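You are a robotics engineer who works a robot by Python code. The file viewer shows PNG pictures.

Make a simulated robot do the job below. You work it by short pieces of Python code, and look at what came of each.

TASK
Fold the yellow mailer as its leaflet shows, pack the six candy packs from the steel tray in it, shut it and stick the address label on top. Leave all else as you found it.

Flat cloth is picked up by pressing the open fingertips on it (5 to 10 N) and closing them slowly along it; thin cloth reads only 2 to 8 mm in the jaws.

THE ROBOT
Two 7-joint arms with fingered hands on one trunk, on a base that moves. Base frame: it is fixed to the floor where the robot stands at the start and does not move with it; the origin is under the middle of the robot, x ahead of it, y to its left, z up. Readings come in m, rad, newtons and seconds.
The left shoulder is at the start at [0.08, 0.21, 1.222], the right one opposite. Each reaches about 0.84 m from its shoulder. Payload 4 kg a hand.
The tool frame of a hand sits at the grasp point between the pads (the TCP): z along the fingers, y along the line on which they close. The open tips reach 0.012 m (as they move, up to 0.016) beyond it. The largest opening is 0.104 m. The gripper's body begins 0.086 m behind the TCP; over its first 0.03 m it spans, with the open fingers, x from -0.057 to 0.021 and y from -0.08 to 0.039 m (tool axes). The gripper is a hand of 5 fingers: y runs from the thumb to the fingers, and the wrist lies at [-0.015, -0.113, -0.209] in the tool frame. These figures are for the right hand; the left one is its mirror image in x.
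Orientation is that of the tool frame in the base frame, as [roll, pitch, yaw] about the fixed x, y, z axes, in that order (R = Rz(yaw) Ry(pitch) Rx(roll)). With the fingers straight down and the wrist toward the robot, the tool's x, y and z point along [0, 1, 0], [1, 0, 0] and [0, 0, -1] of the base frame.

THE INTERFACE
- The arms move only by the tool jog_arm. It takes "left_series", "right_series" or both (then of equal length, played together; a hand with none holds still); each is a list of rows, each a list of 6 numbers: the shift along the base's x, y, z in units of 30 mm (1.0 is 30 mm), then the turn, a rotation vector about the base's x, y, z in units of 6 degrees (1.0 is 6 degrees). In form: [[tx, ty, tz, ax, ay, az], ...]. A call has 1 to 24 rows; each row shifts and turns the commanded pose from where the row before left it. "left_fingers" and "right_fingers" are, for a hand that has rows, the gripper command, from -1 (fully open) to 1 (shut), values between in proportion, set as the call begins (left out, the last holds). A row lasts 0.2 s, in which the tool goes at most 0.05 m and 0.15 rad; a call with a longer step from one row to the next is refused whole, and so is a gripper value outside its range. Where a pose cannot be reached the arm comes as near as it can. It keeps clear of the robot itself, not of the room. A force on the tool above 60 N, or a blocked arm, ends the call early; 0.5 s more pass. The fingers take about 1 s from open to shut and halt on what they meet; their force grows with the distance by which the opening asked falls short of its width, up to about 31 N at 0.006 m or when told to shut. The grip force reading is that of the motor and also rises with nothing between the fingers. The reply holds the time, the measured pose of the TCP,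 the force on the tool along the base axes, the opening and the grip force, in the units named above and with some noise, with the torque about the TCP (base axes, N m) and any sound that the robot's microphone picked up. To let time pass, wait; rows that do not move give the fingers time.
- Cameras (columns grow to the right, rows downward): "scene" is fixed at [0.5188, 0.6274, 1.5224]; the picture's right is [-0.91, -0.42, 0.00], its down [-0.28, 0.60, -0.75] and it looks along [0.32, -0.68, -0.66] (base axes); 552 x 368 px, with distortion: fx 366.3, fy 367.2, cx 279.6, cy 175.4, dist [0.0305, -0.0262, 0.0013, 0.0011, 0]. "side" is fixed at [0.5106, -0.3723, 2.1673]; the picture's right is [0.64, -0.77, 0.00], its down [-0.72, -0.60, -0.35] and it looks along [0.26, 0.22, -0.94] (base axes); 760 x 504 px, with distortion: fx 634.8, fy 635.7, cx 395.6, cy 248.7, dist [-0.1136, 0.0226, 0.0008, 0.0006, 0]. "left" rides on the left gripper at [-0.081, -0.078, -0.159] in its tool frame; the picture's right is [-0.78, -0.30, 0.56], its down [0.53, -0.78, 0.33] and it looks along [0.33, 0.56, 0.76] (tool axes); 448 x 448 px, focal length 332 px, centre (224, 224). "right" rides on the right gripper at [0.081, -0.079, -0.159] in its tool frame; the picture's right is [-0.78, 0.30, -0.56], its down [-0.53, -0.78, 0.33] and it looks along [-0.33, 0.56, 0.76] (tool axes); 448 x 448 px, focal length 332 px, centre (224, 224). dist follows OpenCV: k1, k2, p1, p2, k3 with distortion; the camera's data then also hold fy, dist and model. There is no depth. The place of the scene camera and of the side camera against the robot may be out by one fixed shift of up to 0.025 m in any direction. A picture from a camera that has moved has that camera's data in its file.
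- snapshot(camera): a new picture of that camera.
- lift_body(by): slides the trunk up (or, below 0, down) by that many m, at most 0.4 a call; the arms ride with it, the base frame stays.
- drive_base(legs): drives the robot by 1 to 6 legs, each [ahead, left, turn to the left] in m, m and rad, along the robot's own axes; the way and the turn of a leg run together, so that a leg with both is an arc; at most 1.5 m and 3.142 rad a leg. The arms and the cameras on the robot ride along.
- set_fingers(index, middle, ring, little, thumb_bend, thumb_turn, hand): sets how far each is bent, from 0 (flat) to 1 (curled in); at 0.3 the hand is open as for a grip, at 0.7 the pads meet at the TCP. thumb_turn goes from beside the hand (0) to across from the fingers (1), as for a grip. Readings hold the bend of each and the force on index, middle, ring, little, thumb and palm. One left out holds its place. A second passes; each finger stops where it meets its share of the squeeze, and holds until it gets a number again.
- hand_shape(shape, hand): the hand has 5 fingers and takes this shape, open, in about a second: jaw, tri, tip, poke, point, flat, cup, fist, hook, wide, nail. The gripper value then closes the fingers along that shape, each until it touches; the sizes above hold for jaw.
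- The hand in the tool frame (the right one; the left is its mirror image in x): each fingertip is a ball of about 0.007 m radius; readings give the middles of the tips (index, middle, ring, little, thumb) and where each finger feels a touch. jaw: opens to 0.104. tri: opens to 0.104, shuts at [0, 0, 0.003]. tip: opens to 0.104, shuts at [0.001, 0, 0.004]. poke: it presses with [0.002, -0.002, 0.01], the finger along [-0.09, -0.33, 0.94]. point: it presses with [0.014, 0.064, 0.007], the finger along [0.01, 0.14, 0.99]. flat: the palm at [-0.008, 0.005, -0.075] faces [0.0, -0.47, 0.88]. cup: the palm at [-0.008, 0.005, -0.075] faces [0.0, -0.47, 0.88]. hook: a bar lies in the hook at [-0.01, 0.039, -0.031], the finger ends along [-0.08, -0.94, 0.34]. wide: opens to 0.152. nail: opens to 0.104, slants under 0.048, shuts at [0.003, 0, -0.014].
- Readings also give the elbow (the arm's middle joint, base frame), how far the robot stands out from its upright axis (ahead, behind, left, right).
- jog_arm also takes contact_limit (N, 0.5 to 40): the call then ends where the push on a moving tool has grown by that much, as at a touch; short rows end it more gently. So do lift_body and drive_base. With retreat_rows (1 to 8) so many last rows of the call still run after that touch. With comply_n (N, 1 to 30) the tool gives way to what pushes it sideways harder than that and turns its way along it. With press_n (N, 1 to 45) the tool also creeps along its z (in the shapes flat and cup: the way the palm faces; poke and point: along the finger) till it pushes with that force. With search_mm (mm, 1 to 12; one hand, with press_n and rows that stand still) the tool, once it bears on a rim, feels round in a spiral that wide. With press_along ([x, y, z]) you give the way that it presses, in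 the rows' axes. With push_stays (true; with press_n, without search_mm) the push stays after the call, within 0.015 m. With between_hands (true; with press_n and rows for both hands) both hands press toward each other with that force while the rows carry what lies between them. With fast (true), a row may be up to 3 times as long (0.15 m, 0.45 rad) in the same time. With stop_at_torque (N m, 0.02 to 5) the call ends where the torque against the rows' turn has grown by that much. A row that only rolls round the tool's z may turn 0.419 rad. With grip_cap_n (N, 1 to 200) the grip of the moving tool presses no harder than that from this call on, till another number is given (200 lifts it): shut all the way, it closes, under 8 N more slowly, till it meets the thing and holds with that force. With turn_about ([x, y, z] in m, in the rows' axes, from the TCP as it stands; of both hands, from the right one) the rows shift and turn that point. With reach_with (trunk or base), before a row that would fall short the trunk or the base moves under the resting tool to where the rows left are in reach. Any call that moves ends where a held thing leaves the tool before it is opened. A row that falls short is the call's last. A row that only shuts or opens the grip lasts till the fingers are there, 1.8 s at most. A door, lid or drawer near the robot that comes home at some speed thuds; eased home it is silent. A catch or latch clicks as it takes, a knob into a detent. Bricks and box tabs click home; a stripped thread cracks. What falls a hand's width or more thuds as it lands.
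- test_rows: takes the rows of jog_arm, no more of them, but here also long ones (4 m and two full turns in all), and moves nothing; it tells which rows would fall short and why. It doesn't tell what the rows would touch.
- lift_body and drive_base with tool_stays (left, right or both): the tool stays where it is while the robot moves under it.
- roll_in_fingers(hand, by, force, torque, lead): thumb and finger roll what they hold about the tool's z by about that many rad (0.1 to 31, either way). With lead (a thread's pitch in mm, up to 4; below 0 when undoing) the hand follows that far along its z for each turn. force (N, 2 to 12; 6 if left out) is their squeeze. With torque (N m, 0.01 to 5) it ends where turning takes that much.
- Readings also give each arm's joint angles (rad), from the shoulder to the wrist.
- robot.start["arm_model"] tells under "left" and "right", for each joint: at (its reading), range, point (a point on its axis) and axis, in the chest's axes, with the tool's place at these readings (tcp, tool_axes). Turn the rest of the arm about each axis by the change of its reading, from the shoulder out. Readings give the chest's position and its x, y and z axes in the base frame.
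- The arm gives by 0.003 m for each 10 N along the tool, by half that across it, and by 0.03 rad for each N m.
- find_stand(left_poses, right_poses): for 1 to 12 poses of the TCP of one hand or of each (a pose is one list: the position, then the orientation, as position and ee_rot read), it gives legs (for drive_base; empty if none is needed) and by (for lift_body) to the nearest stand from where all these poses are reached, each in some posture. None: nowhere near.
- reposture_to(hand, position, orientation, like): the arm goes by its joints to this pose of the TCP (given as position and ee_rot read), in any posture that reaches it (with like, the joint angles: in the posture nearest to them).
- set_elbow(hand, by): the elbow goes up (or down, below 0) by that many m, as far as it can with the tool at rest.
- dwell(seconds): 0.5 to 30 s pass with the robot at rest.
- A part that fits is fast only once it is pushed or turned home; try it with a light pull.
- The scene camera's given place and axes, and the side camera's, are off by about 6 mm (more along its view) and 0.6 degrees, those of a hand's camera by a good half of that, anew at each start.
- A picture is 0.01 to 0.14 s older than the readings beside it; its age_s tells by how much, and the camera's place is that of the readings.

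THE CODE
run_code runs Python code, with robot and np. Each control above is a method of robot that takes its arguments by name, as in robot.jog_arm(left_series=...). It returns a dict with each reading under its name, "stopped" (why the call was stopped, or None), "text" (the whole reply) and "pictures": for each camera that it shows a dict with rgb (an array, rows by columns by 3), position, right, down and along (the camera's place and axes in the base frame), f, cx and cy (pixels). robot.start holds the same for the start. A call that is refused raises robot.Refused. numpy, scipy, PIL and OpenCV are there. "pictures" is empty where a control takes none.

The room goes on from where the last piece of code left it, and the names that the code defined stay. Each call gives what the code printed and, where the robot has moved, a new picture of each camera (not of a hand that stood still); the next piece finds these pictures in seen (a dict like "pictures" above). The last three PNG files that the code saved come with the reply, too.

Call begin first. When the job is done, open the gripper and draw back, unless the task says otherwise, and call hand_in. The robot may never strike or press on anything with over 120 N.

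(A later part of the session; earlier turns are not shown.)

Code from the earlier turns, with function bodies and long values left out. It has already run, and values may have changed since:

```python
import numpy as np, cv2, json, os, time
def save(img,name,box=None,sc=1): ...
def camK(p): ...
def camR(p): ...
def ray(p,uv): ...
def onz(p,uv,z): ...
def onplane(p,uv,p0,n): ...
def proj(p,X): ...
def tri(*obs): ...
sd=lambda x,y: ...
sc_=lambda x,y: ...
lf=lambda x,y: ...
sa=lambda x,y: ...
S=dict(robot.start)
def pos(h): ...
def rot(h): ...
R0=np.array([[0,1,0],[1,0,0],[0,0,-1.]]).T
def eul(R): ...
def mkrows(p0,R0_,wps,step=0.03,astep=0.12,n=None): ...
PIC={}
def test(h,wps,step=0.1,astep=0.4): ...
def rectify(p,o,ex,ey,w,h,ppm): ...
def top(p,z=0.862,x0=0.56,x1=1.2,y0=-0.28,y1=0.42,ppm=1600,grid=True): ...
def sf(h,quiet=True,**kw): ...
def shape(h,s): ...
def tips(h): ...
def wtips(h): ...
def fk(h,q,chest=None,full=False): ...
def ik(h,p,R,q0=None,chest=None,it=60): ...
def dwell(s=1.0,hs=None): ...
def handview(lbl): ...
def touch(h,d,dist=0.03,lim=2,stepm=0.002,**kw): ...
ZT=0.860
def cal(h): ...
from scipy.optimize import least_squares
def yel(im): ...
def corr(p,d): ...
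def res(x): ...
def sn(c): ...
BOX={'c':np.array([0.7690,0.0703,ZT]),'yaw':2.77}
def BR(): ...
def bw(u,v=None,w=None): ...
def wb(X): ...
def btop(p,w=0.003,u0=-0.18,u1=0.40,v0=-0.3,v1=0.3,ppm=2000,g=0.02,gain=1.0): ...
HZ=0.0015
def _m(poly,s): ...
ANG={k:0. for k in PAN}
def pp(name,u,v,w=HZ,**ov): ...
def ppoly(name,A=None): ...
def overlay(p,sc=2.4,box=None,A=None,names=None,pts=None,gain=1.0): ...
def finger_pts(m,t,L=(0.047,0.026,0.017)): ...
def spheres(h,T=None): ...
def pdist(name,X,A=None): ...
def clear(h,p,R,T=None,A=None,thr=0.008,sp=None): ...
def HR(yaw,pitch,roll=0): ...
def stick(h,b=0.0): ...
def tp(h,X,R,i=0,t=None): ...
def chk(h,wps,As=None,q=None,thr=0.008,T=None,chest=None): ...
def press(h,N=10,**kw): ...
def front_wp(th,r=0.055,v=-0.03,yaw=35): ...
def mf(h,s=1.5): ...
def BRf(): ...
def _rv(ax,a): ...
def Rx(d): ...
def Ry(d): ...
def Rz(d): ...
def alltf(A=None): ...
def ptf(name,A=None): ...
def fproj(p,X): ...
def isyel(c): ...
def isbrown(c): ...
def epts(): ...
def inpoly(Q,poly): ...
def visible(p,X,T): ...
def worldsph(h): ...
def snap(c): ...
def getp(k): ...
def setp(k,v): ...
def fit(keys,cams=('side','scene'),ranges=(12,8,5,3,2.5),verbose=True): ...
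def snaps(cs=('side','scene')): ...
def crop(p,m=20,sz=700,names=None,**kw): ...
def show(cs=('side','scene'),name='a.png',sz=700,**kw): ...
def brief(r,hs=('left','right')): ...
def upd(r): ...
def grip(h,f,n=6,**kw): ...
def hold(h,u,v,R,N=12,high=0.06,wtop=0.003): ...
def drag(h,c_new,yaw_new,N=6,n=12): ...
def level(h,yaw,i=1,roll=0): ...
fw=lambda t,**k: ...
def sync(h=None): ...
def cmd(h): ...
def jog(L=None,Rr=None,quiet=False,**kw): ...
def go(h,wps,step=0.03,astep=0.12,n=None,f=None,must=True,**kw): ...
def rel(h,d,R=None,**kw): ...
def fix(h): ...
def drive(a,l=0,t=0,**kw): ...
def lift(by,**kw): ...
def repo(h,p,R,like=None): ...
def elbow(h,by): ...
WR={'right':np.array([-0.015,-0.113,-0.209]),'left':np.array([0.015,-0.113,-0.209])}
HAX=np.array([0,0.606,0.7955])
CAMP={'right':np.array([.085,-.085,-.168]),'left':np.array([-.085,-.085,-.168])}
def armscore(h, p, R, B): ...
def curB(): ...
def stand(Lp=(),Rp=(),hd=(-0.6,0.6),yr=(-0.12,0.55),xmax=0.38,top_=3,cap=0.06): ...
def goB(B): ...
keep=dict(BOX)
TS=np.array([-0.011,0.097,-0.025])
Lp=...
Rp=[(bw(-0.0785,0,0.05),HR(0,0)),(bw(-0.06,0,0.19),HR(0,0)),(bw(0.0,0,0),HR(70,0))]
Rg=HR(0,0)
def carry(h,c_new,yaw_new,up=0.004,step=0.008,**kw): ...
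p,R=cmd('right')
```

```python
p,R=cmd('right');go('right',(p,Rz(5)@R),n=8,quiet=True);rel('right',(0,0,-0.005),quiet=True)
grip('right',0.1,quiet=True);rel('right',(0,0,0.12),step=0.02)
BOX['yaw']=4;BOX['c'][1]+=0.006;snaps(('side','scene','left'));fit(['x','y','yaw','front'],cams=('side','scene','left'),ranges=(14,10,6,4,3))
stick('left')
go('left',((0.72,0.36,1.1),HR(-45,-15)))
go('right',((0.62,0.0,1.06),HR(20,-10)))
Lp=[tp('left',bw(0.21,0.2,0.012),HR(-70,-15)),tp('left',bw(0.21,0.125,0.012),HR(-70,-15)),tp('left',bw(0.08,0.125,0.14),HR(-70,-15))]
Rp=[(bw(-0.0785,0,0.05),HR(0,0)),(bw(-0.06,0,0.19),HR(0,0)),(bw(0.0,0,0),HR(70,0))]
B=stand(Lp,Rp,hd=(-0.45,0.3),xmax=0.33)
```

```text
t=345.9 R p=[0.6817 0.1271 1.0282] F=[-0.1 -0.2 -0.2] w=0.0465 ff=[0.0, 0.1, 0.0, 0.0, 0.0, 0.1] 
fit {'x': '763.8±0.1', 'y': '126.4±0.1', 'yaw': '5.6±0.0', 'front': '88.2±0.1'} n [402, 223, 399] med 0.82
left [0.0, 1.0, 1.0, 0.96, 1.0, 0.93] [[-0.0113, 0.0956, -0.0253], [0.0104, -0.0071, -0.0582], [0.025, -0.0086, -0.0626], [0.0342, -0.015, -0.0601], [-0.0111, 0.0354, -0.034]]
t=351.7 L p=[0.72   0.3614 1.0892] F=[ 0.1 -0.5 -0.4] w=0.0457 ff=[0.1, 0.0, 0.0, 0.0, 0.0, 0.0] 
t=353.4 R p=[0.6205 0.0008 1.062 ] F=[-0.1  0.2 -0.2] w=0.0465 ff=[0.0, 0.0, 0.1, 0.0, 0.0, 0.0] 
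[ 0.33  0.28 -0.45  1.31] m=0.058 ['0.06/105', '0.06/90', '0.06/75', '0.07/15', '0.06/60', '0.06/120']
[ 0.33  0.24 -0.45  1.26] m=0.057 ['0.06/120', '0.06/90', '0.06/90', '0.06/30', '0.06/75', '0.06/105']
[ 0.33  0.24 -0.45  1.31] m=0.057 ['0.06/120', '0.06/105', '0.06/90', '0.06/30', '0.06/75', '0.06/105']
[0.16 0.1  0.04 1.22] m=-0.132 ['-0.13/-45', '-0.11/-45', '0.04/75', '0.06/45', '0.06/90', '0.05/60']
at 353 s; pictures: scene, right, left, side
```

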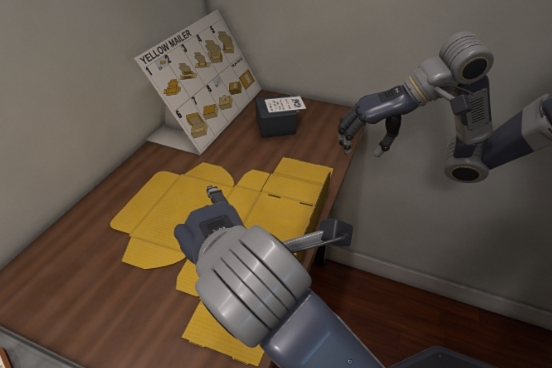

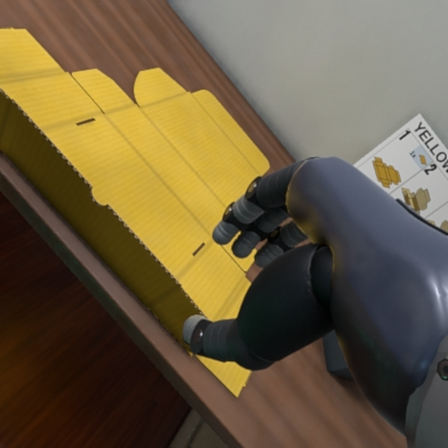

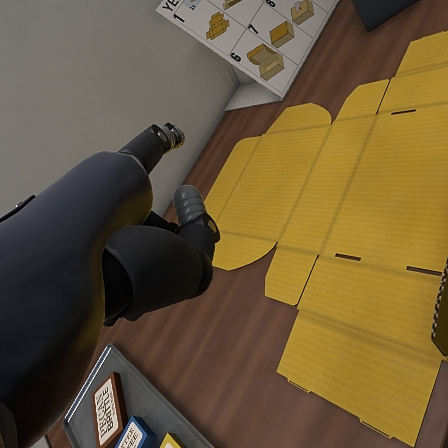

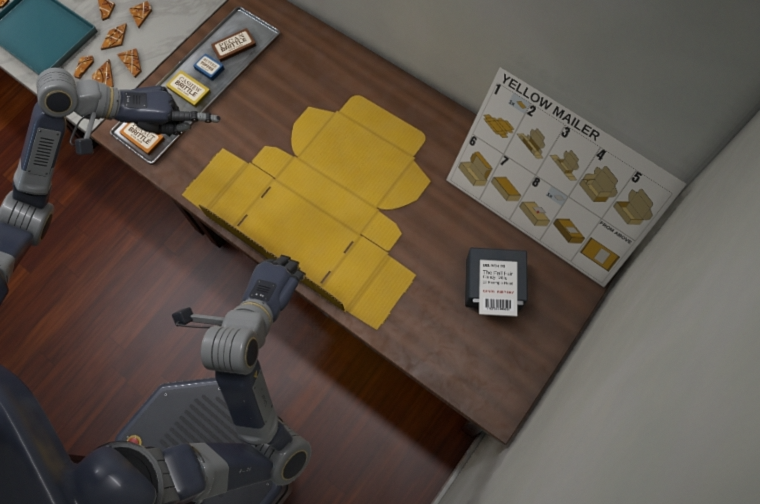

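```python
goB([0.30,0.27,-0.45,1.28])
go('left',((0.88,0.42,1.05),HR(-60,-15)))
Rg=HR(0,0)
go('right',[(bw(-0.0785,0.012,0.13),Rg)]);fix('right');print(S['right_joint angles'],S['left_joint angles'])
snaps(('side','scene','left'));fit(['x','y','yaw','front'],cams=('side','scene','left'),ranges=(6,4,3))
go('right',(bw(-0.0785,0.012,0.048),Rg),step=0.01)
grip('right',1,grip_cap_n=30);dwell(0.5)
G0=cmd('right')[0].copy()
go('right',[(bw(-0.07,0.012,0.11),HR(0,3)),(bw(-0.05,0.012,0.18),HR(0,8))],step=0.01);dwell(1,['right'])
KB=dict(BOX);BOX['tilt']=[0,17];BOX['c']=bw(0.005,0,0.11)
snaps(('side','scene','left'));show(('side','scene','left'),sz=600)
```

```text
t=354.6 L p=[0.7208 0.3607 1.1443] F=[ 0.3  0.8 -0.1] w=0.0457 ff=[0.0, 0.0, 0.0, 0.1, 0.1, 0.0] | R p=[0.62   0.0016 1.1175] F=[-1.2  0.8  0.8] w=0.0465 ff=[0.1, 0.0, 0.0, 0.0, 0.0, 0.1] 
chest [0.167, 0.102, 1.2791]
t=357.5 L p=[0.9129 0.2396 1.1448] F=[ 0.  -0.2  0.4] w=0.0457 ff=[0.0, 0.0, 0.0, 0.0, 0.0, 0.1] | R p=[ 0.657  -0.03    1.1164] F=[-0.2 -0.7  0.6] w=0.0465 ff=[0.1, 0.0, 0.0, 0.1, 0.0, 0.0] 
stand [ 0.3015  0.2696 -0.444   1.2802]
t=359.9 L p=[0.8807 0.4209 1.0527] F=[0.1 0.  0. ] w=0.0457 ff=[0.0, 0.0, 0.0, 0.0, 0.0, 0.0] 
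t=363.0 R p=[0.686  0.1288 0.9876] F=[ 0.3 -0.7  0.5] w=0.0465 ff=[0.0, 0.1, 0.0, 0.0, 0.0, 0.0] 
[0.112, 0.49, -0.925, 1.951, 0.183, -1.62, 0.4] [1.227, 0.628, -0.536, 1.716, 1.136, -1.637, -0.747]
fit {'x': '763.2±0.1', 'y': '126.4±0.1', 'yaw': '5.6±0.0', 'front': '88.3±0.1'} n [389, 367, 253] med 0.81
t=366.2 R p=[0.6828 0.13   0.9102] F=[-0.5  0.4  0. ] w=0.0465 ff=[0.0, 0.1, 0.0, 0.1, 0.0, 0.0] 
t=369.4 R p=[0.6831 0.1303 0.9099] F=[ 0.  -0.   0.2] w=0.0000 ff=[16.1, 7.8, 4.1, 0.0, 28.1, 0.1] 
t=373.3 R p=[0.7099 0.133  1.0438] F=[ 0.6 -0.2 -0.9] w=0.0000 ff=[16.7, 7.8, 3.1, 0.0, 27.3, 0.0] 
t=374.3 R p=[0.7097 0.133  1.0436] F=[-0.1  0.2 -0.8] w=0.0000 ff=[16.7, 7.8, 3.2, 0.0, 27.5, 0.0]
at 374 s; pictures: scene, right, left, side, a.png
```

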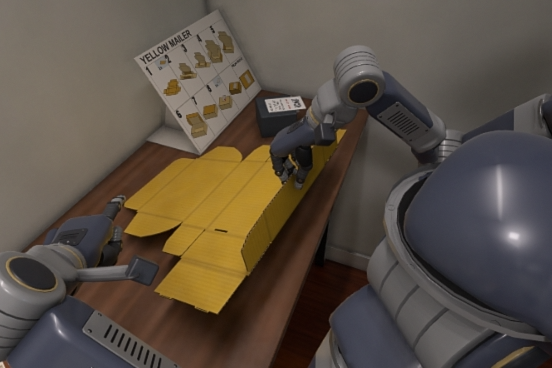

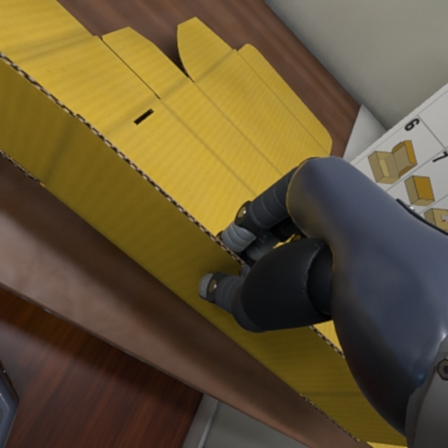

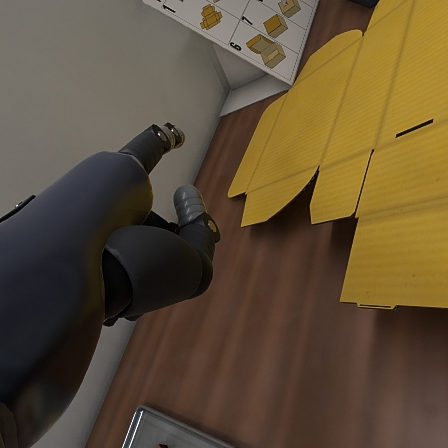

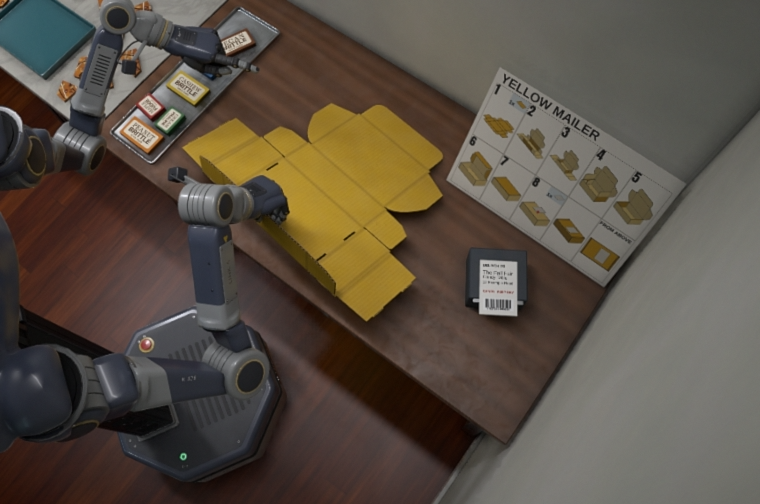

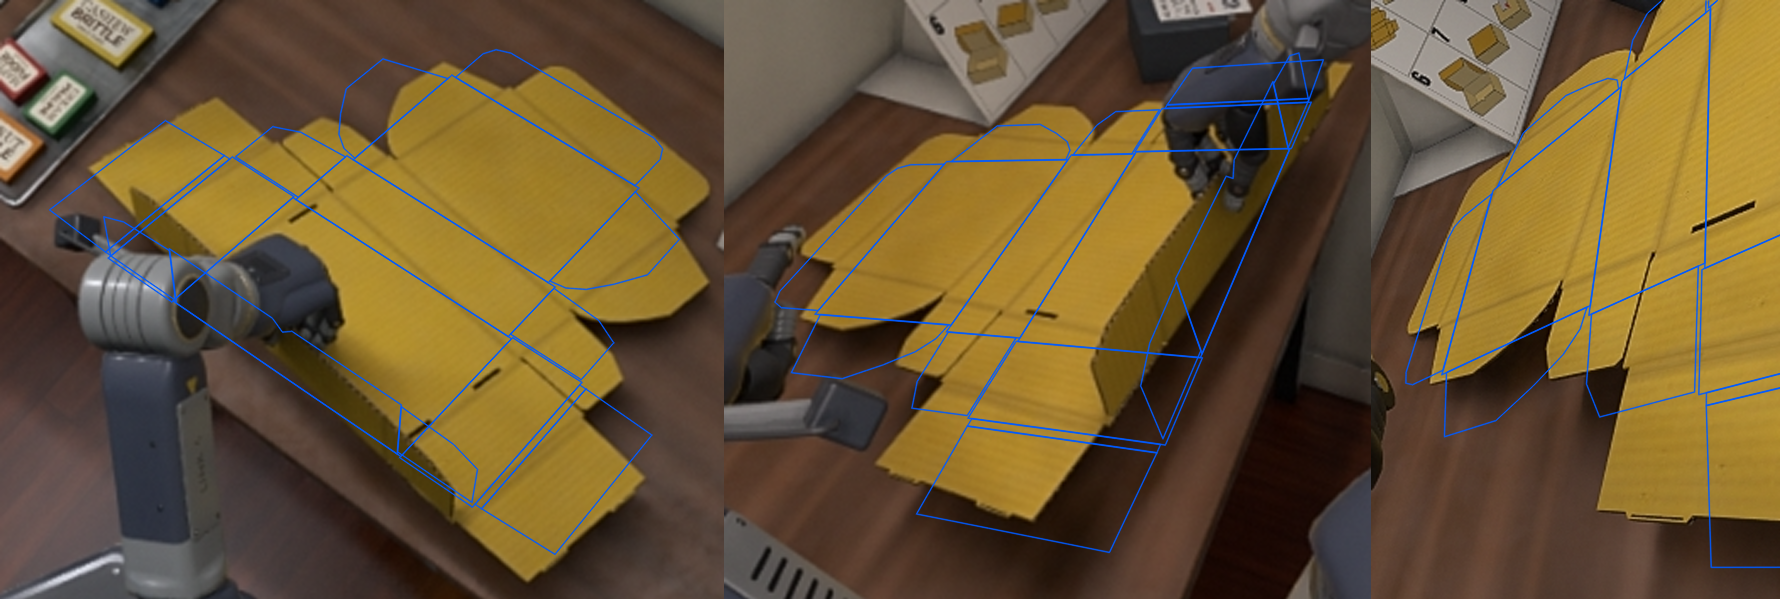

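```python
def ptfit(keys,obs):
    x0=np.array([getp(k) for k in keys],float)
    def rs(x):
        for k,v in zip(keys,x): setp(k,v)
        T=alltf();return np.concatenate([fproj(PIC[c],(T[n][0]@np.array([u,v,HZ])+T[n][1])[None])[0]-np.array(uv) for c,(n,u,v),uv in obs]+[(x-x0)*0.02])
    sol=least_squares(rs,x0,loss='soft_l1');rs(sol.x);print('ptfit',{k:round(getp(k),1) for k in keys},np.round(sol.fun[:2*len(obs)],1))
K6=['x','y','z','yaw','rx','ry']
ptfit(K6+['back'],[('side',('inL',-.0735,.2725),(183,148)),('side',('inL',.0735,.2725),(237,118)),('side',('inR',-.0735,-.2725),(368,322)),('side',('inR',.0735,-.2725),(415,279)),
 ('side',('wingL',.277,.1755),(330,103)),('side',('wingR',.277,-.1755),(442,197)),('scene',('inL',-.0735,.2725),(217,314)),('scene',('inL',.0735,.2725),(154,291)),('scene',('wingL',.277,.1755),(125,231)),('left',('inL',.0735,.2725),(340,302)),('left',('wingL',.277,.1755),(241,226))])
C3=('side','scene','left')
fit(K6+['front','back','lid','sideL','sideR'],cams=C3,ranges=(8,6,4,3));show(C3,sz=600)
def wbk(X): return (np.array(X)-KB['c'])@Rz(KB['yaw'])
for n,u,v in [('wingL',.19,.158),('wingL',.22,.1755),('wingL',.277,.1755),('lid',.2,.11),('beL',.13,.194),('tuck',.37,.09),('tuck',.37,-.09),('wingR',.277,-.1755),('inR',.07,-.27)]: print(n,u,v,wbk(pp(n,u,v)))
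```

```text
ptfit {'x': np.float64(776.9), 'y': np.float64(117.9), 'z': np.float64(965.4), 'yaw': np.float64(-3.3), 'rx': np.float64(0.1), 'ry': np.float64(19.2), 'back': np.float64(3.4)} [-0.4 -0.4 -0.3  0.5 -2.1  0.2  0.3  0.1  1.5  0.3  0.6 -0.5  0.  -0.1  0.3  0.7 -1.4  0.9  0.  -1.1 -0.1  0.5]
fit {'x': '776.8±0.1', 'y': '119.2±0.1', 'z': '968.7±0.3', 'yaw': '-3.2±0.0', 'rx': '-0.5±0.0', 'ry': '17.8±0.1', 'front': '83.7±0.3', 'back': '1.9±0.3', 'lid': '-0.3±0.3', 'sideL': '1.1±0.2', 'sideR': '-0.9±0.4'} n [401, 344, 265] med 0.56
wingL 0.19 0.158 [0.2167 0.12   0.0541]
wingL 0.22 0.1755 [0.2478 0.1329 0.0456]
wingL 0.277 0.1755 [0.3019 0.1246 0.0298]
lid 0.2 0.11 [0.219  0.0711 0.0517]
beL 0.13 0.194 [0.1651 0.1643 0.0704]
tuck 0.37 0.09 [0.3774 0.0264 0.0046]
tuck 0.37 -0.09 [ 0.3504 -0.1515  0.006 ]
wingR 0.277 -0.1755 [ 0.2493 -0.2225  0.0326]
inR 0.07 -0.27 [ 0.038  -0.2855  0.0887]
at 374 s; pictures: a.png
```

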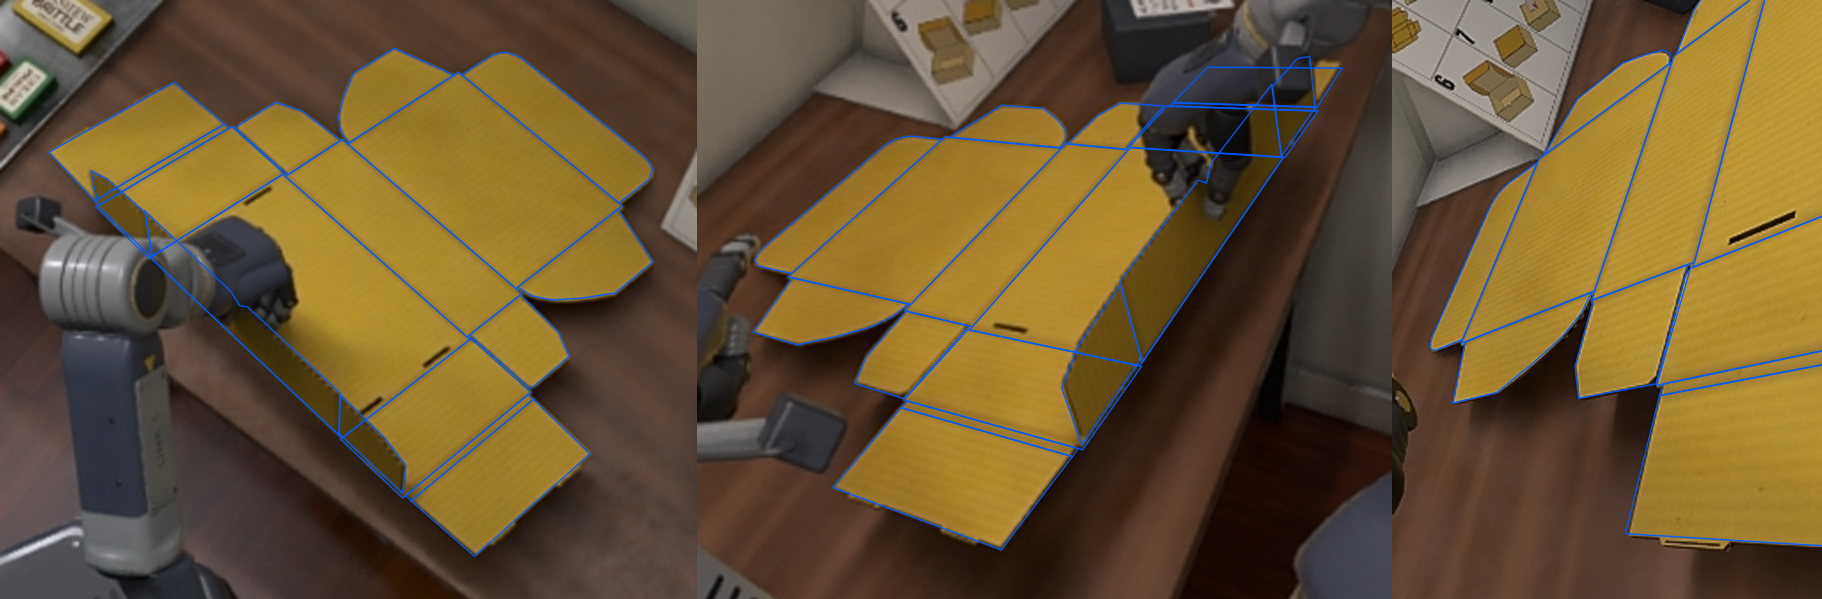

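```python
def flatw(u,v,w): 
    c=pp('lid',u,v);return np.array([c[0],c[1],ZT+w])
for pit,w in [(-4,0.013),(-10,0.02),(-15,0.026)]:
    R=HR(-72,pit)
    print(pit,w);chk('left',[tp('left',flatw(0.215,v,w),R) for v in (0.2,0.14,0.12)],thr=0.02)
```

```text
-4 0.013
0 [0.981 0.401 0.841] err0.000 [ 0.83  0.88 -0.64  0.59  1.21 -1.3  -1.53] elb [0.66 0.52 1.08] {'table': ('index3', 6)}
1 [0.977 0.341 0.841] err0.000 [ 0.75  0.84 -0.66  0.69  1.19 -1.23 -1.4 ] elb [0.66 0.51 1.07] {'wingL': ('index1', -4), 'table': ('index3', 6)}
2 [0.976 0.321 0.841] err0.000 [ 0.72  0.83 -0.67  0.7   1.18 -1.21 -1.36] elb [0.66 0.5  1.07] {'lid': ('index2', 18), 'wingL': ('index1', -9), 'table': ('index3', 6)}
-10 0.02
0 [0.981 0.397 0.838] err0.000 [ 0.84  0.88 -0.6   0.53  1.31 -1.3  -1.64] elb [0.66 0.52 1.08] {'table': ('thumb2', 4)}
1 [0.978 0.337 0.838] err0.000 [ 0.76  0.82 -0.62  0.64  1.28 -1.22 -1.51] elb [0.66 0.51 1.06] {'wingL': ('index1', -6), 'table': ('thumb2', 4)}
2 [0.977 0.317 0.838] err0.000 [ 0.73  0.81 -0.62  0.66  1.28 -1.19 -1.47] elb [0.66 0.5  1.06] {'lid': ('index2', 16), 'wingL': ('index1', -11), 'table': ('thumb2', 4)}
-15 0.026
0 [0.983 0.393 0.837] err0.000 [ 0.83  0.88 -0.56  0.45  1.39 -1.31 -1.73] elb [0.66 0.52 1.08] {'table': ('thumb2', 2)}
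1 [0.979 0.333 0.837] err0.000 [ 0.76  0.81 -0.58  0.59  1.37 -1.22 -1.6 ] elb [0.66 0.5  1.06] {'wingL': ('index2', -7), 'table': ('thumb2', 2)}
2 [0.978 0.313 0.837] err0.000 [ 0.73  0.8  -0.59  0.61  1.36 -1.19 -1.57] elb [0.66 0.5  1.06] {'lid': ('index3', 12), 'inL': ('cam', 16), 'wingL': ('index1', -10), 'table': ('thumb2', 2)}
at 374 s; pictures: none, as the robot has not moved
```

```python
RL=HR(-72,-6)
w0=tp('left',flatw(0.215,0.215,0.06),RL);w1=tp('left',flatw(0.215,0.215,0.017),RL);w2=tp('left',flatw(0.215,0.122,0.017),RL)
test('left',[w0,w1,w2])
go('left',[w0]);fix('left');go('left',[w1],step=0.01);fix('left');print(wtips('left')[0],mf('left',0.6))
go('left',[w2],step=0.008);dwell(1,['left','right']);print(S.get('left_touch'))
snaps(C3);fit(K6+['front','back','lid','wingL'],cams=C3,ranges=(10,8,6,4,3));show(C3,sz=600)
```

```text
every row is in reach
left fingertips at the last pose, as now bent (base frame): [[0.989, 0.228, 0.875], [0.982, 0.335, 0.897], [0.996, 0.342, 0.901], [1.007, 0.345, 0.905], [0.973, 0.286, 0.877]]
t=376.2 L p=[0.9826 0.4142 0.8847] F=[ 1.4  0.3 -0.3] w=0.0457 ff=[0.1, 0.0, 0.0, 0.1, 0.1, 0.0] 
t=379.1 L p=[0.9814 0.415  0.8424] F=[-0.3 -1.   1. ] w=0.0457 ff=[0.0, 0.1, 0.0, 0.0, 0.0, 0.0] 
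[0.9957 0.322  0.8782] [ 0.08  0.58 -0.1 ]
t=383.7 L p=[0.9761 0.32   0.8415] F=[-0.8  0.9 -0.6] w=0.0455 ff=[0.5, 0.1, 0.0, 0.0, 0.1, 0.0] 
t=384.7 L p=[0.9762 0.3202 0.8416] F=[-0.1  0.2 -0.2] w=0.0463 ff=[0.2, 0.1, 0.0, 0.0, 0.1, 0.1] | R p=[0.7107 0.1336 1.0443] F=[ 0.1 -0.3 -0.7] w=0.0000 ff=[19.4, 6.7, 2.5, 0.0, 28.4, 0.1] 
None
fit {'x': '775.2±0.1', 'y': '116.5±0.1', 'z': '968.3±0.3', 'yaw': '-6.6±0.0', 'rx': '0.0±0.1', 'ry': '17.9±0.1', 'front': '83.8±0.3', 'back': '1.1±0.4', 'lid': '0.8±0.4', 'wingL': '-0.6±0.4'} n [394, 338, 83] med 0.7
at 385 s; pictures: scene, left, side
```

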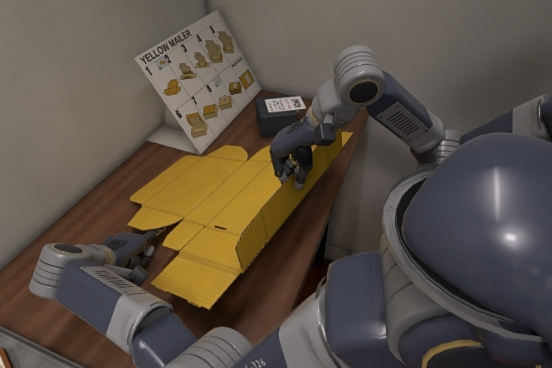

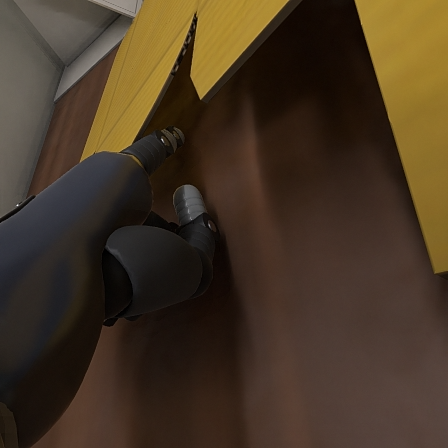

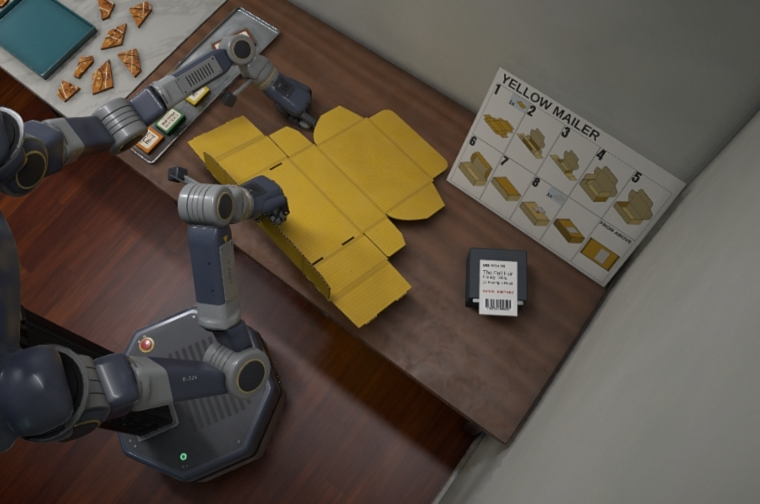

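```python
t0_=wtips('left')[0];print(t0_,flatw(0.215,0.115,0))
tgt=flatw(0.21,0.112,0.0)
yl=BOX['yaw']
W=[tp('left',t0_*(1-s)+s*(tgt+[0,0,0.068]),Rz(-75)@Ry(-6-s*30)@R0) for s in (0.25,0.5,0.75,1)]
chk('left',W,thr=0.015);test('left',W)
go('left',W,step=0.008,astep=0.06);dwell(1,['left','right']);print(S.get('left_touch'))
snaps(C3);fit(K6+['front','back','lid','wingL'],cams=('side','scene'),ranges=(20,15,10,8,6,4,3));show(C3,sz=600)
```

```text
[0.9895 0.2287 0.8769] [0.9931 0.2072 0.86  ]
0 [0.977 0.309 0.843] err0.000 [ 0.72  0.78 -0.56  0.68  1.29 -1.21 -1.5 ] elb [0.65 0.49 1.05] {'wingL': ('index2', -9), 'table': ('thumb2', 9)}
1 [0.978 0.297 0.845] err0.000 [ 0.71  0.77 -0.5   0.62  1.4  -1.21 -1.62] elb [0.65 0.49 1.05] {'lid': ('index3', 5), 'inL': ('cam', 10), 'wingL': ('index3', -7), 'table': ('thumb2', 10)}
2 [0.98  0.283 0.848] err0.000 [ 0.68  0.76 -0.43  0.54  1.52 -1.22 -1.76] elb [0.65 0.48 1.05] {'lid': ('index3', 1), 'inL': ('cam', 7), 'wingL': ('index3', -2), 'table': ('thumb2', 11)}
3 [0.982 0.268 0.852] err0.000 [ 0.63  0.78 -0.35  0.41  1.64 -1.26 -1.9 ] elb [0.66 0.47 1.05] {'lid': ('index3', 10), 'inL': ('cam', 9), 'wingL': ('thumb3', 5), 'table': ('thumb1', 12)}
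every row is in reach
left fingertips at the last pose, as now bent (base frame): [[0.989, 0.204, 0.928], [0.982, 0.31, 0.895], [0.995, 0.318, 0.898], [1.005, 0.323, 0.901], [0.975, 0.257, 0.901]]
t=387.6 L p=[0.9833 0.2666 0.8496] F=[-0.3  0.5 -0.3] w=0.0448 ff=[0.5, 0.0, 0.0, 0.0, 0.0, 0.0] 
t=388.6 L p=[0.9834 0.2667 0.8496] F=[ 0.3  0.2 -0.7] w=0.0517 ff=[0.6, 0.1, 0.0, 0.0, 0.0, 0.0] | R p=[0.7108 0.1337 1.0445] F=[-0.3  0.1 -0.5] w=0.0000 ff=[18.4, 7.4, 2.4, 0.0, 28.2, 0.0] 
[[-0.0075, 0.1061, -0.04], None, None, None, None]
fit {'x': '779.3±0.2', 'y': '116.3±0.2', 'z': '979.4±0.3', 'yaw': '-6.2±0.0', 'rx': '2.5±0.1', 'ry': '10.9±0.1', 'front': '88.9±0.3', 'back': '3.2±0.5', 'lid': '-11.2±0.6', 'wingL': '-14.0±2.1'} n [315, 278] med 0.76
at 389 s; pictures: scene, left, side
```

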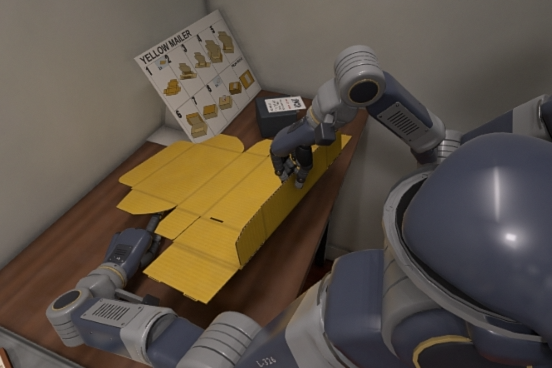

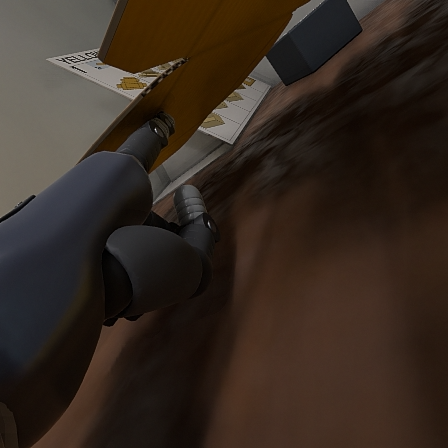

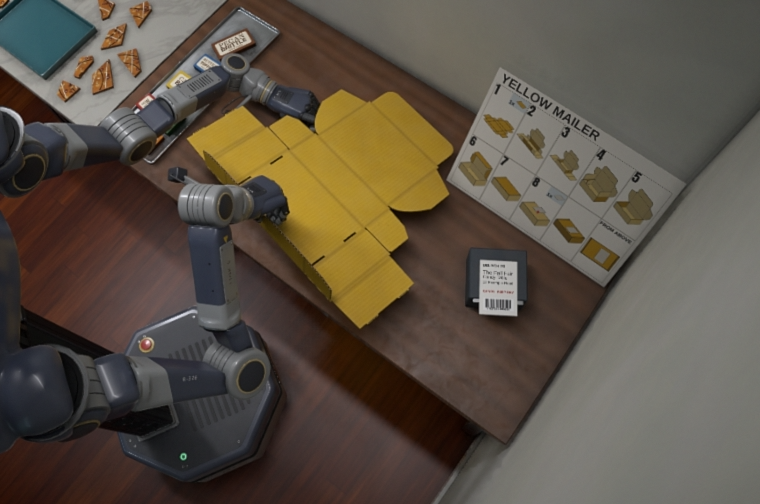

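```python
p,R=cmd('right')
go('right',((p[0]-0.008,0.092,p[2]-0.01),Rz(8)@R),step=0.005,astep=0.03);dwell(0.5)
ANG.update(lid=0,wingL=0,back=2);BOX['yaw']=2;BOX['c']=BOX['c']+[-0.008,-0.03,-0.012];BOX['tilt']=[2,11]
snaps(C3);fit(K6+['front','back'],cams=('side','scene'),ranges=(25,20,15,10,8,6,4,3));show(sz=600)
print(clear('left',pos('left'),rot('left'),thr=0.05),PIC['left']['position'],pp('inL',.0735,.2725))
```

```text
t=390.9 R p=[0.7023 0.0921 1.0337] F=[-0.6 -0.1 -0.2] w=0.0000 ff=[18.5, 8.5, 2.4, 0.0, 29.3, 0.0] 
fit {'x': '775.4±0.1', 'y': '87.3±0.1', 'z': '970.5±0.3', 'yaw': '2.8±0.0', 'rx': '3.0±0.1', 'ry': '7.6±0.2', 'front': '90.4±0.3', 'back': '0.1±0.2'} n [383, 347] med 0.71
{'back': ('index2', 47), 'lid': ('index3', 3), 'beL': ('index1', 48), 'inL': ('cam', 40), 'wingL': ('index2', 2), 'table': ('thumb1', 10)} [0.8638 0.3964 0.9293] [0.8372 0.3626 0.9792]
at 391 s; pictures: scene, right, side, a.png
```

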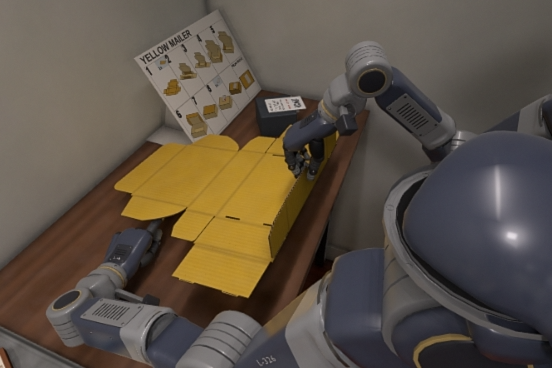

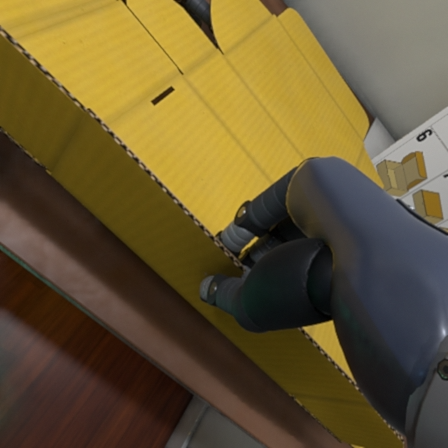

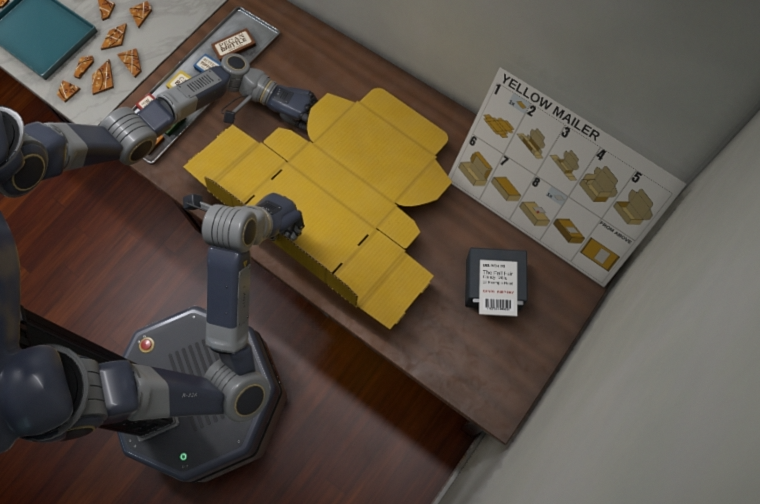

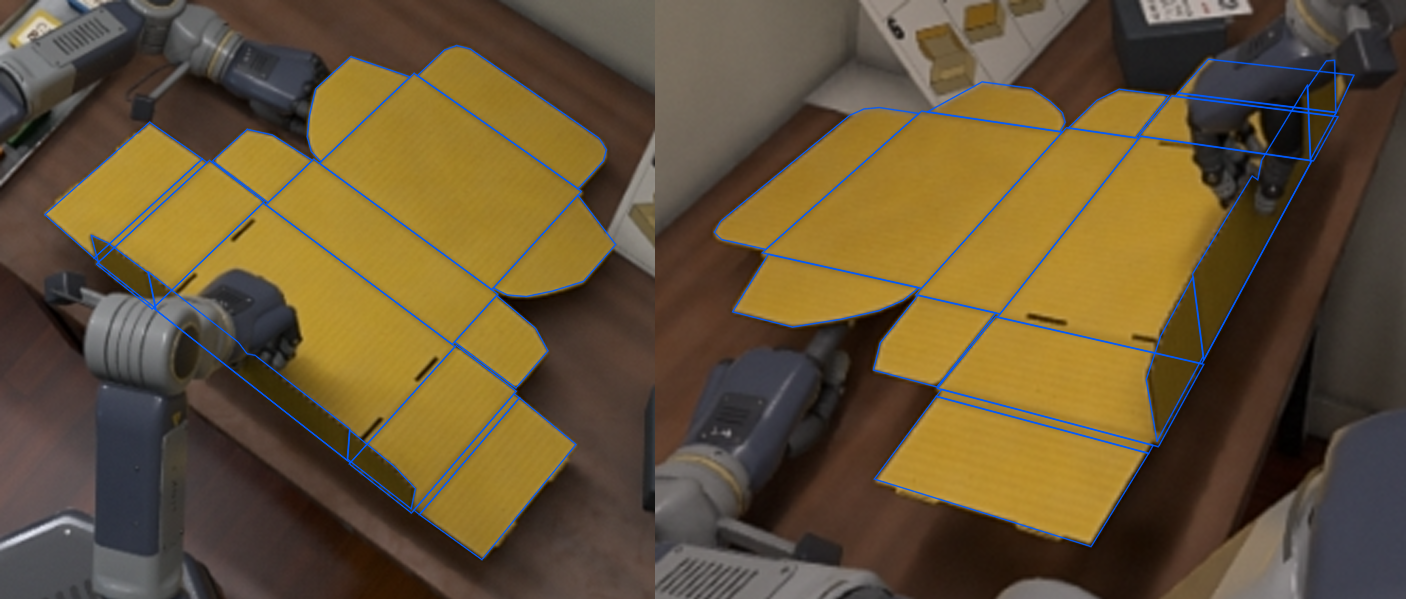

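```python
p,R=cmd('right');ax=BR()[:,1]
Rn=_rv(ax,np.radians(-19))@R
go('right',[((0.693,0.091,0.97),_rv(ax,np.radians(-10))@R),((0.686,0.091,0.916),Rn)],step=0.006,astep=0.03)
touch('right',(0,0,-1),0.014,1.5,0.001);dwell(0.5,['right','left'])
BOX['c'][2]=ZT+0.02;BOX['tilt']=[0,-14];ANG['back']=0
snaps(C3);fit(K6+['front','back'],cams=('side','scene'),ranges=(20,15,10,8,6,4,3));show(sz=600)
print(clear('left',pos('left'),rot('left'),thr=0.03))
```

```text
t=396.2 R p=[0.6838 0.0903 0.9175] F=[ 0.2 -0.1 -0.1] w=0.0000 ff=[17.8, 9.0, 2.2, 0.0, 29.6, 0.1] 
t=399.2 R p=[0.6837 0.0898 0.9086] F=[ 0.2 -1.   0.5] w=0.0000 ff=[16.5, 8.0, 3.8, 0.0, 28.1, 0.0] STOP: stopped in row 12 (right hand): the force on the tool changed by as much as was asked; the comm
t=399.7 R p=[0.6841 0.0901 0.9093] F=[-0.5  0.2  0.3] w=0.0000 ff=[15.4, 8.9, 3.5, 0.1, 28.1, 0.0] | L p=[0.9832 0.2668 0.8497] F=[ 0.2 -0.2 -0.7] w=0.0519 ff=[0.6, 0.0, 0.0, 0.0, 0.0, 0.1] 
fit {'x': '771.0±0.1', 'y': '84.7±0.1', 'z': '886.2±0.3', 'yaw': '5.1±0.0', 'rx': '-0.2±0.1', 'ry': '-13.7±0.3', 'front': '89.4±0.3', 'back': '3.6±0.4'} n [418, 380] med 0.89
{'lid': ('index2', 2), 'wingL': ('index1', 1), 'table': ('thumb1', 10)}
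at 400 s; pictures: scene, right, side, a.png
```

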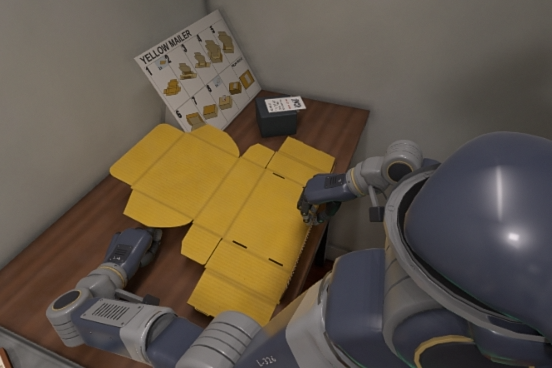

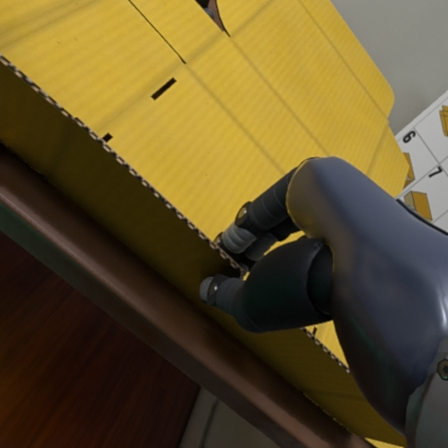

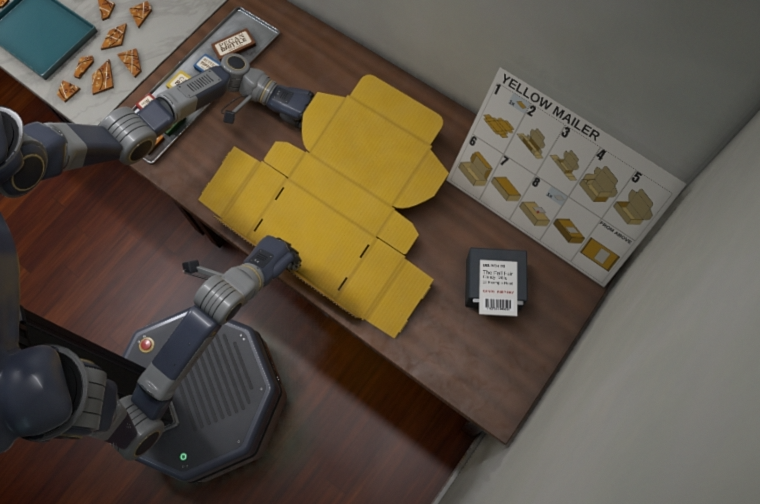

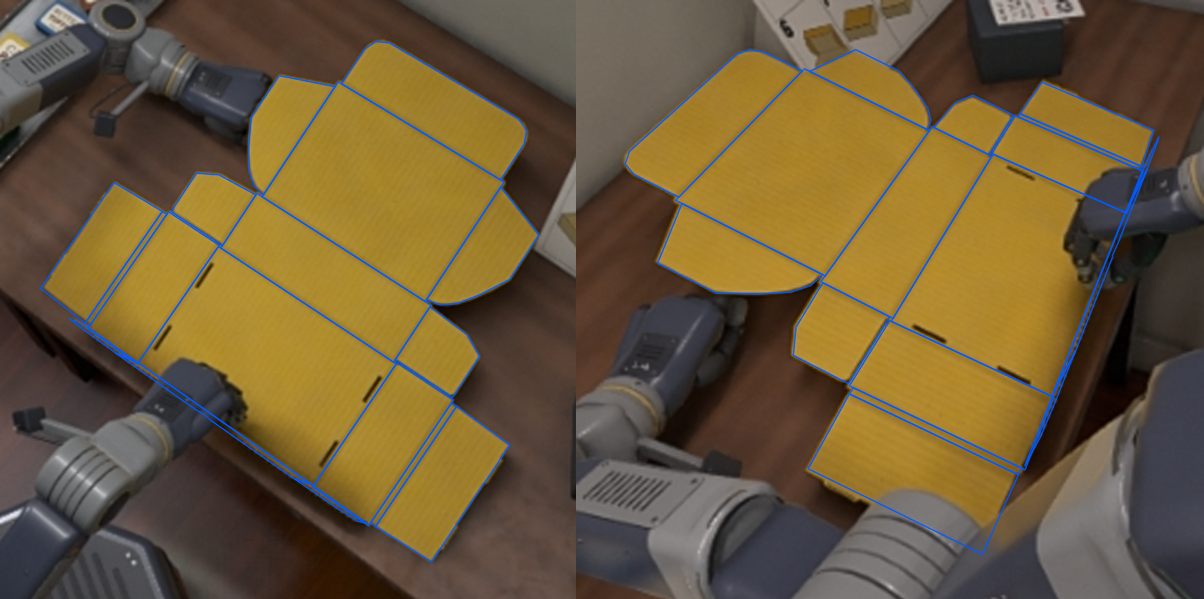

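```python
grip('right',0.1,quiet=True);rel('right',(-0.02,0,0.11),step=0.015,quiet=True)
shape('right','wide');dwell(1.2)
snaps(C3);fit(K6+['front','back'],cams=('side','scene'),ranges=(10,8,6,4,3))
TILT=dict(BOX);cf=pp('base',-.0785,0);BOX['tilt']=[0,0];BOX['c']=np.r_[cf[:2],ZT]+BR()@[0.0785,0,0]
RRh=HR(76,-0.5);ph=bw(-0.012,0.015,-0.003)
chk('right',[(ph,RRh)],[{'back':100}],thr=0.03)
test('right',[(ph+[0,0,0.13],RRh),(ph,RRh)])
```

```text
fit {'x': '750.4±0.3', 'y': '68.1±0.6', 'z': '893.1±0.8', 'yaw': '10.0±0.1', 'rx': '0.4±0.1', 'ry': '-11.3±0.4', 'front': '87.0±0.5', 'back': '-1.8±0.5'} n [193, 263] med 1.08
0 [0.737 0.081 0.857] err0.000 [ 0.15  0.8  -0.92  0.95  1.26 -1.42 -1.45] elb [ 0.45 -0.08  1.06] {'base': ('middle3', 1), 'back': ('little1', 8), 'lid': ('little1', 8), 'tuck': ('wrist', 16), 'sideL': ('index3', 21), 'wingR': ('wrist', 16), 'table': ('middle3', 4)}
every row is in reach
right fingertips at the last pose, as now bent (base frame): [[0.736, 0.164, 0.872], [0.753, 0.164, 0.871], [0.77, 0.163, 0.874], [0.787, 0.154, 0.892], [0.731, -0.002, 0.872]]
at 408 s; pictures: scene, right, left, side
```

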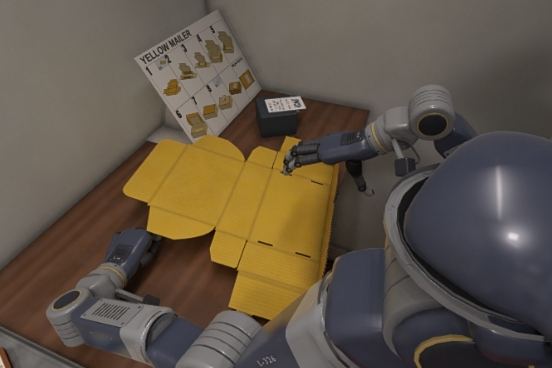

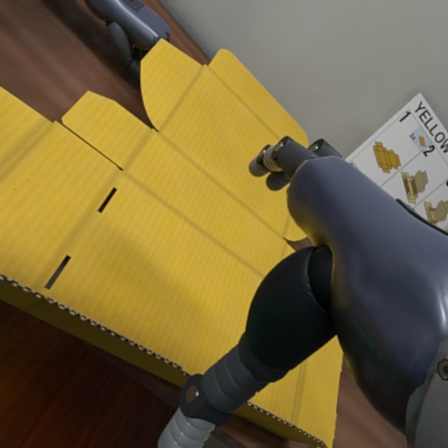

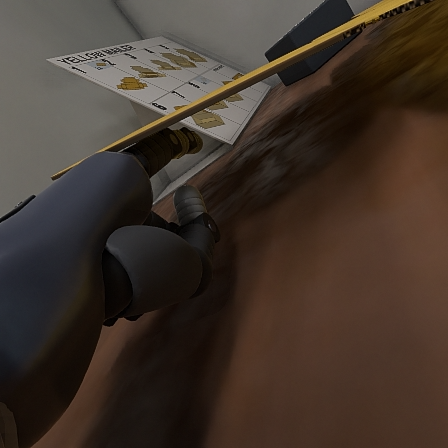

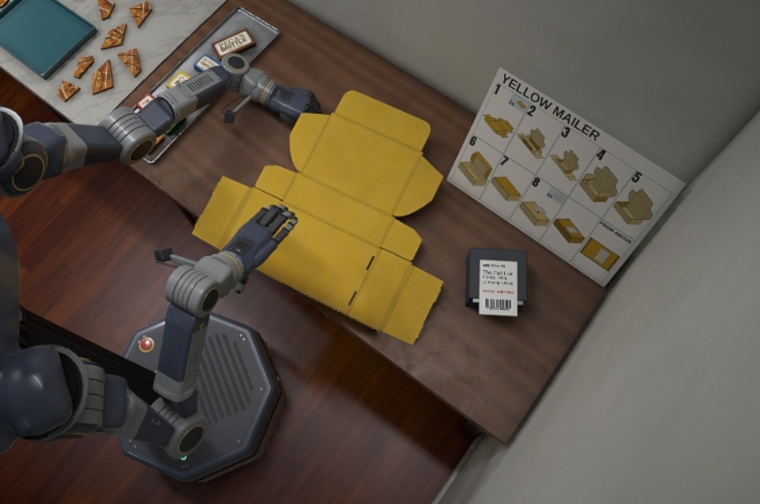

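```python
BOX.update(TILT);snaps(('side','scene','right','left'))
ptfit(K6,[('side',('inL',-.0735,.2725),(192,232)),('side',('inL',.0735,.2725),(223,176)),('side',('inR',-.0735,-.2725),(414,345)),('side',('inR',.0735,-.2725),(443,281)),
 ('side',('wingL',.277,.1755),(301,112)),('side',('wingR',.277,-.1755),(444,176)),('scene',('inL',.0735,.2725),(229,305)),('scene',('wingL',.277,.1755),(143,237))])
fit(K6+['front','back'],cams=('side','scene','right'),ranges=(10,8,6,4,3));show(('side','scene','right'),sz=600)
def inpanel(n,X): R,t=ptf(n);return (np.array(X)-t)@R
print('finger in lid frame',inpanel('lid',wtips('left')[0]),clear('left',pos('left'),rot('left'),thr=0.02))
for v in (-.27,-.12,0,.12,.27): X=pp('base',-.0785,v);print(v,X,'edge',0.6675-0.068*(X[1]-0.07))
```

```text
ptfit {'x': np.float64(749.5), 'y': np.float64(53.3), 'z': np.float64(869.4), 'yaw': np.float64(13.8), 'rx': np.float64(1.7), 'ry': np.float64(-12.7)} [-0.2  1.7 -0.8 -1.1 -0.3 -1.8  0.8 -1.   0.9  1.7 -0.8  0.7 -1.3  0.5  2.3 -2.1]
fit {'x': '745.7±0.1', 'y': '52.7±0.1', 'z': '877.9±0.3', 'yaw': '13.4±0.0', 'rx': '0.4±0.1', 'ry': '-12.6±0.2', 'front': '90.4±0.3', 'back': '0.8±0.3'} n [369, 360, 125] med 0.78
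finger in lid frame [ 0.2771  0.0896 -0.0118] {'lid': ('index2', -1), 'wingL': ('index1', -4), 'table': ('thumb1', 10)}
-0.27 [ 0.7339 -0.2277  0.8607] edge 0.6877410154984018
-0.12 [ 0.6989 -0.0818  0.8616] edge 0.6778233169863968
0 [0.6708 0.0349 0.8623] edge 0.6698891581767927
0.12 [0.6428 0.1515 0.863 ] edge 0.6619549993671886
0.27 [0.6078 0.2974 0.8639] edge 0.6520373008551835
at 408 s; pictures: a.png
```

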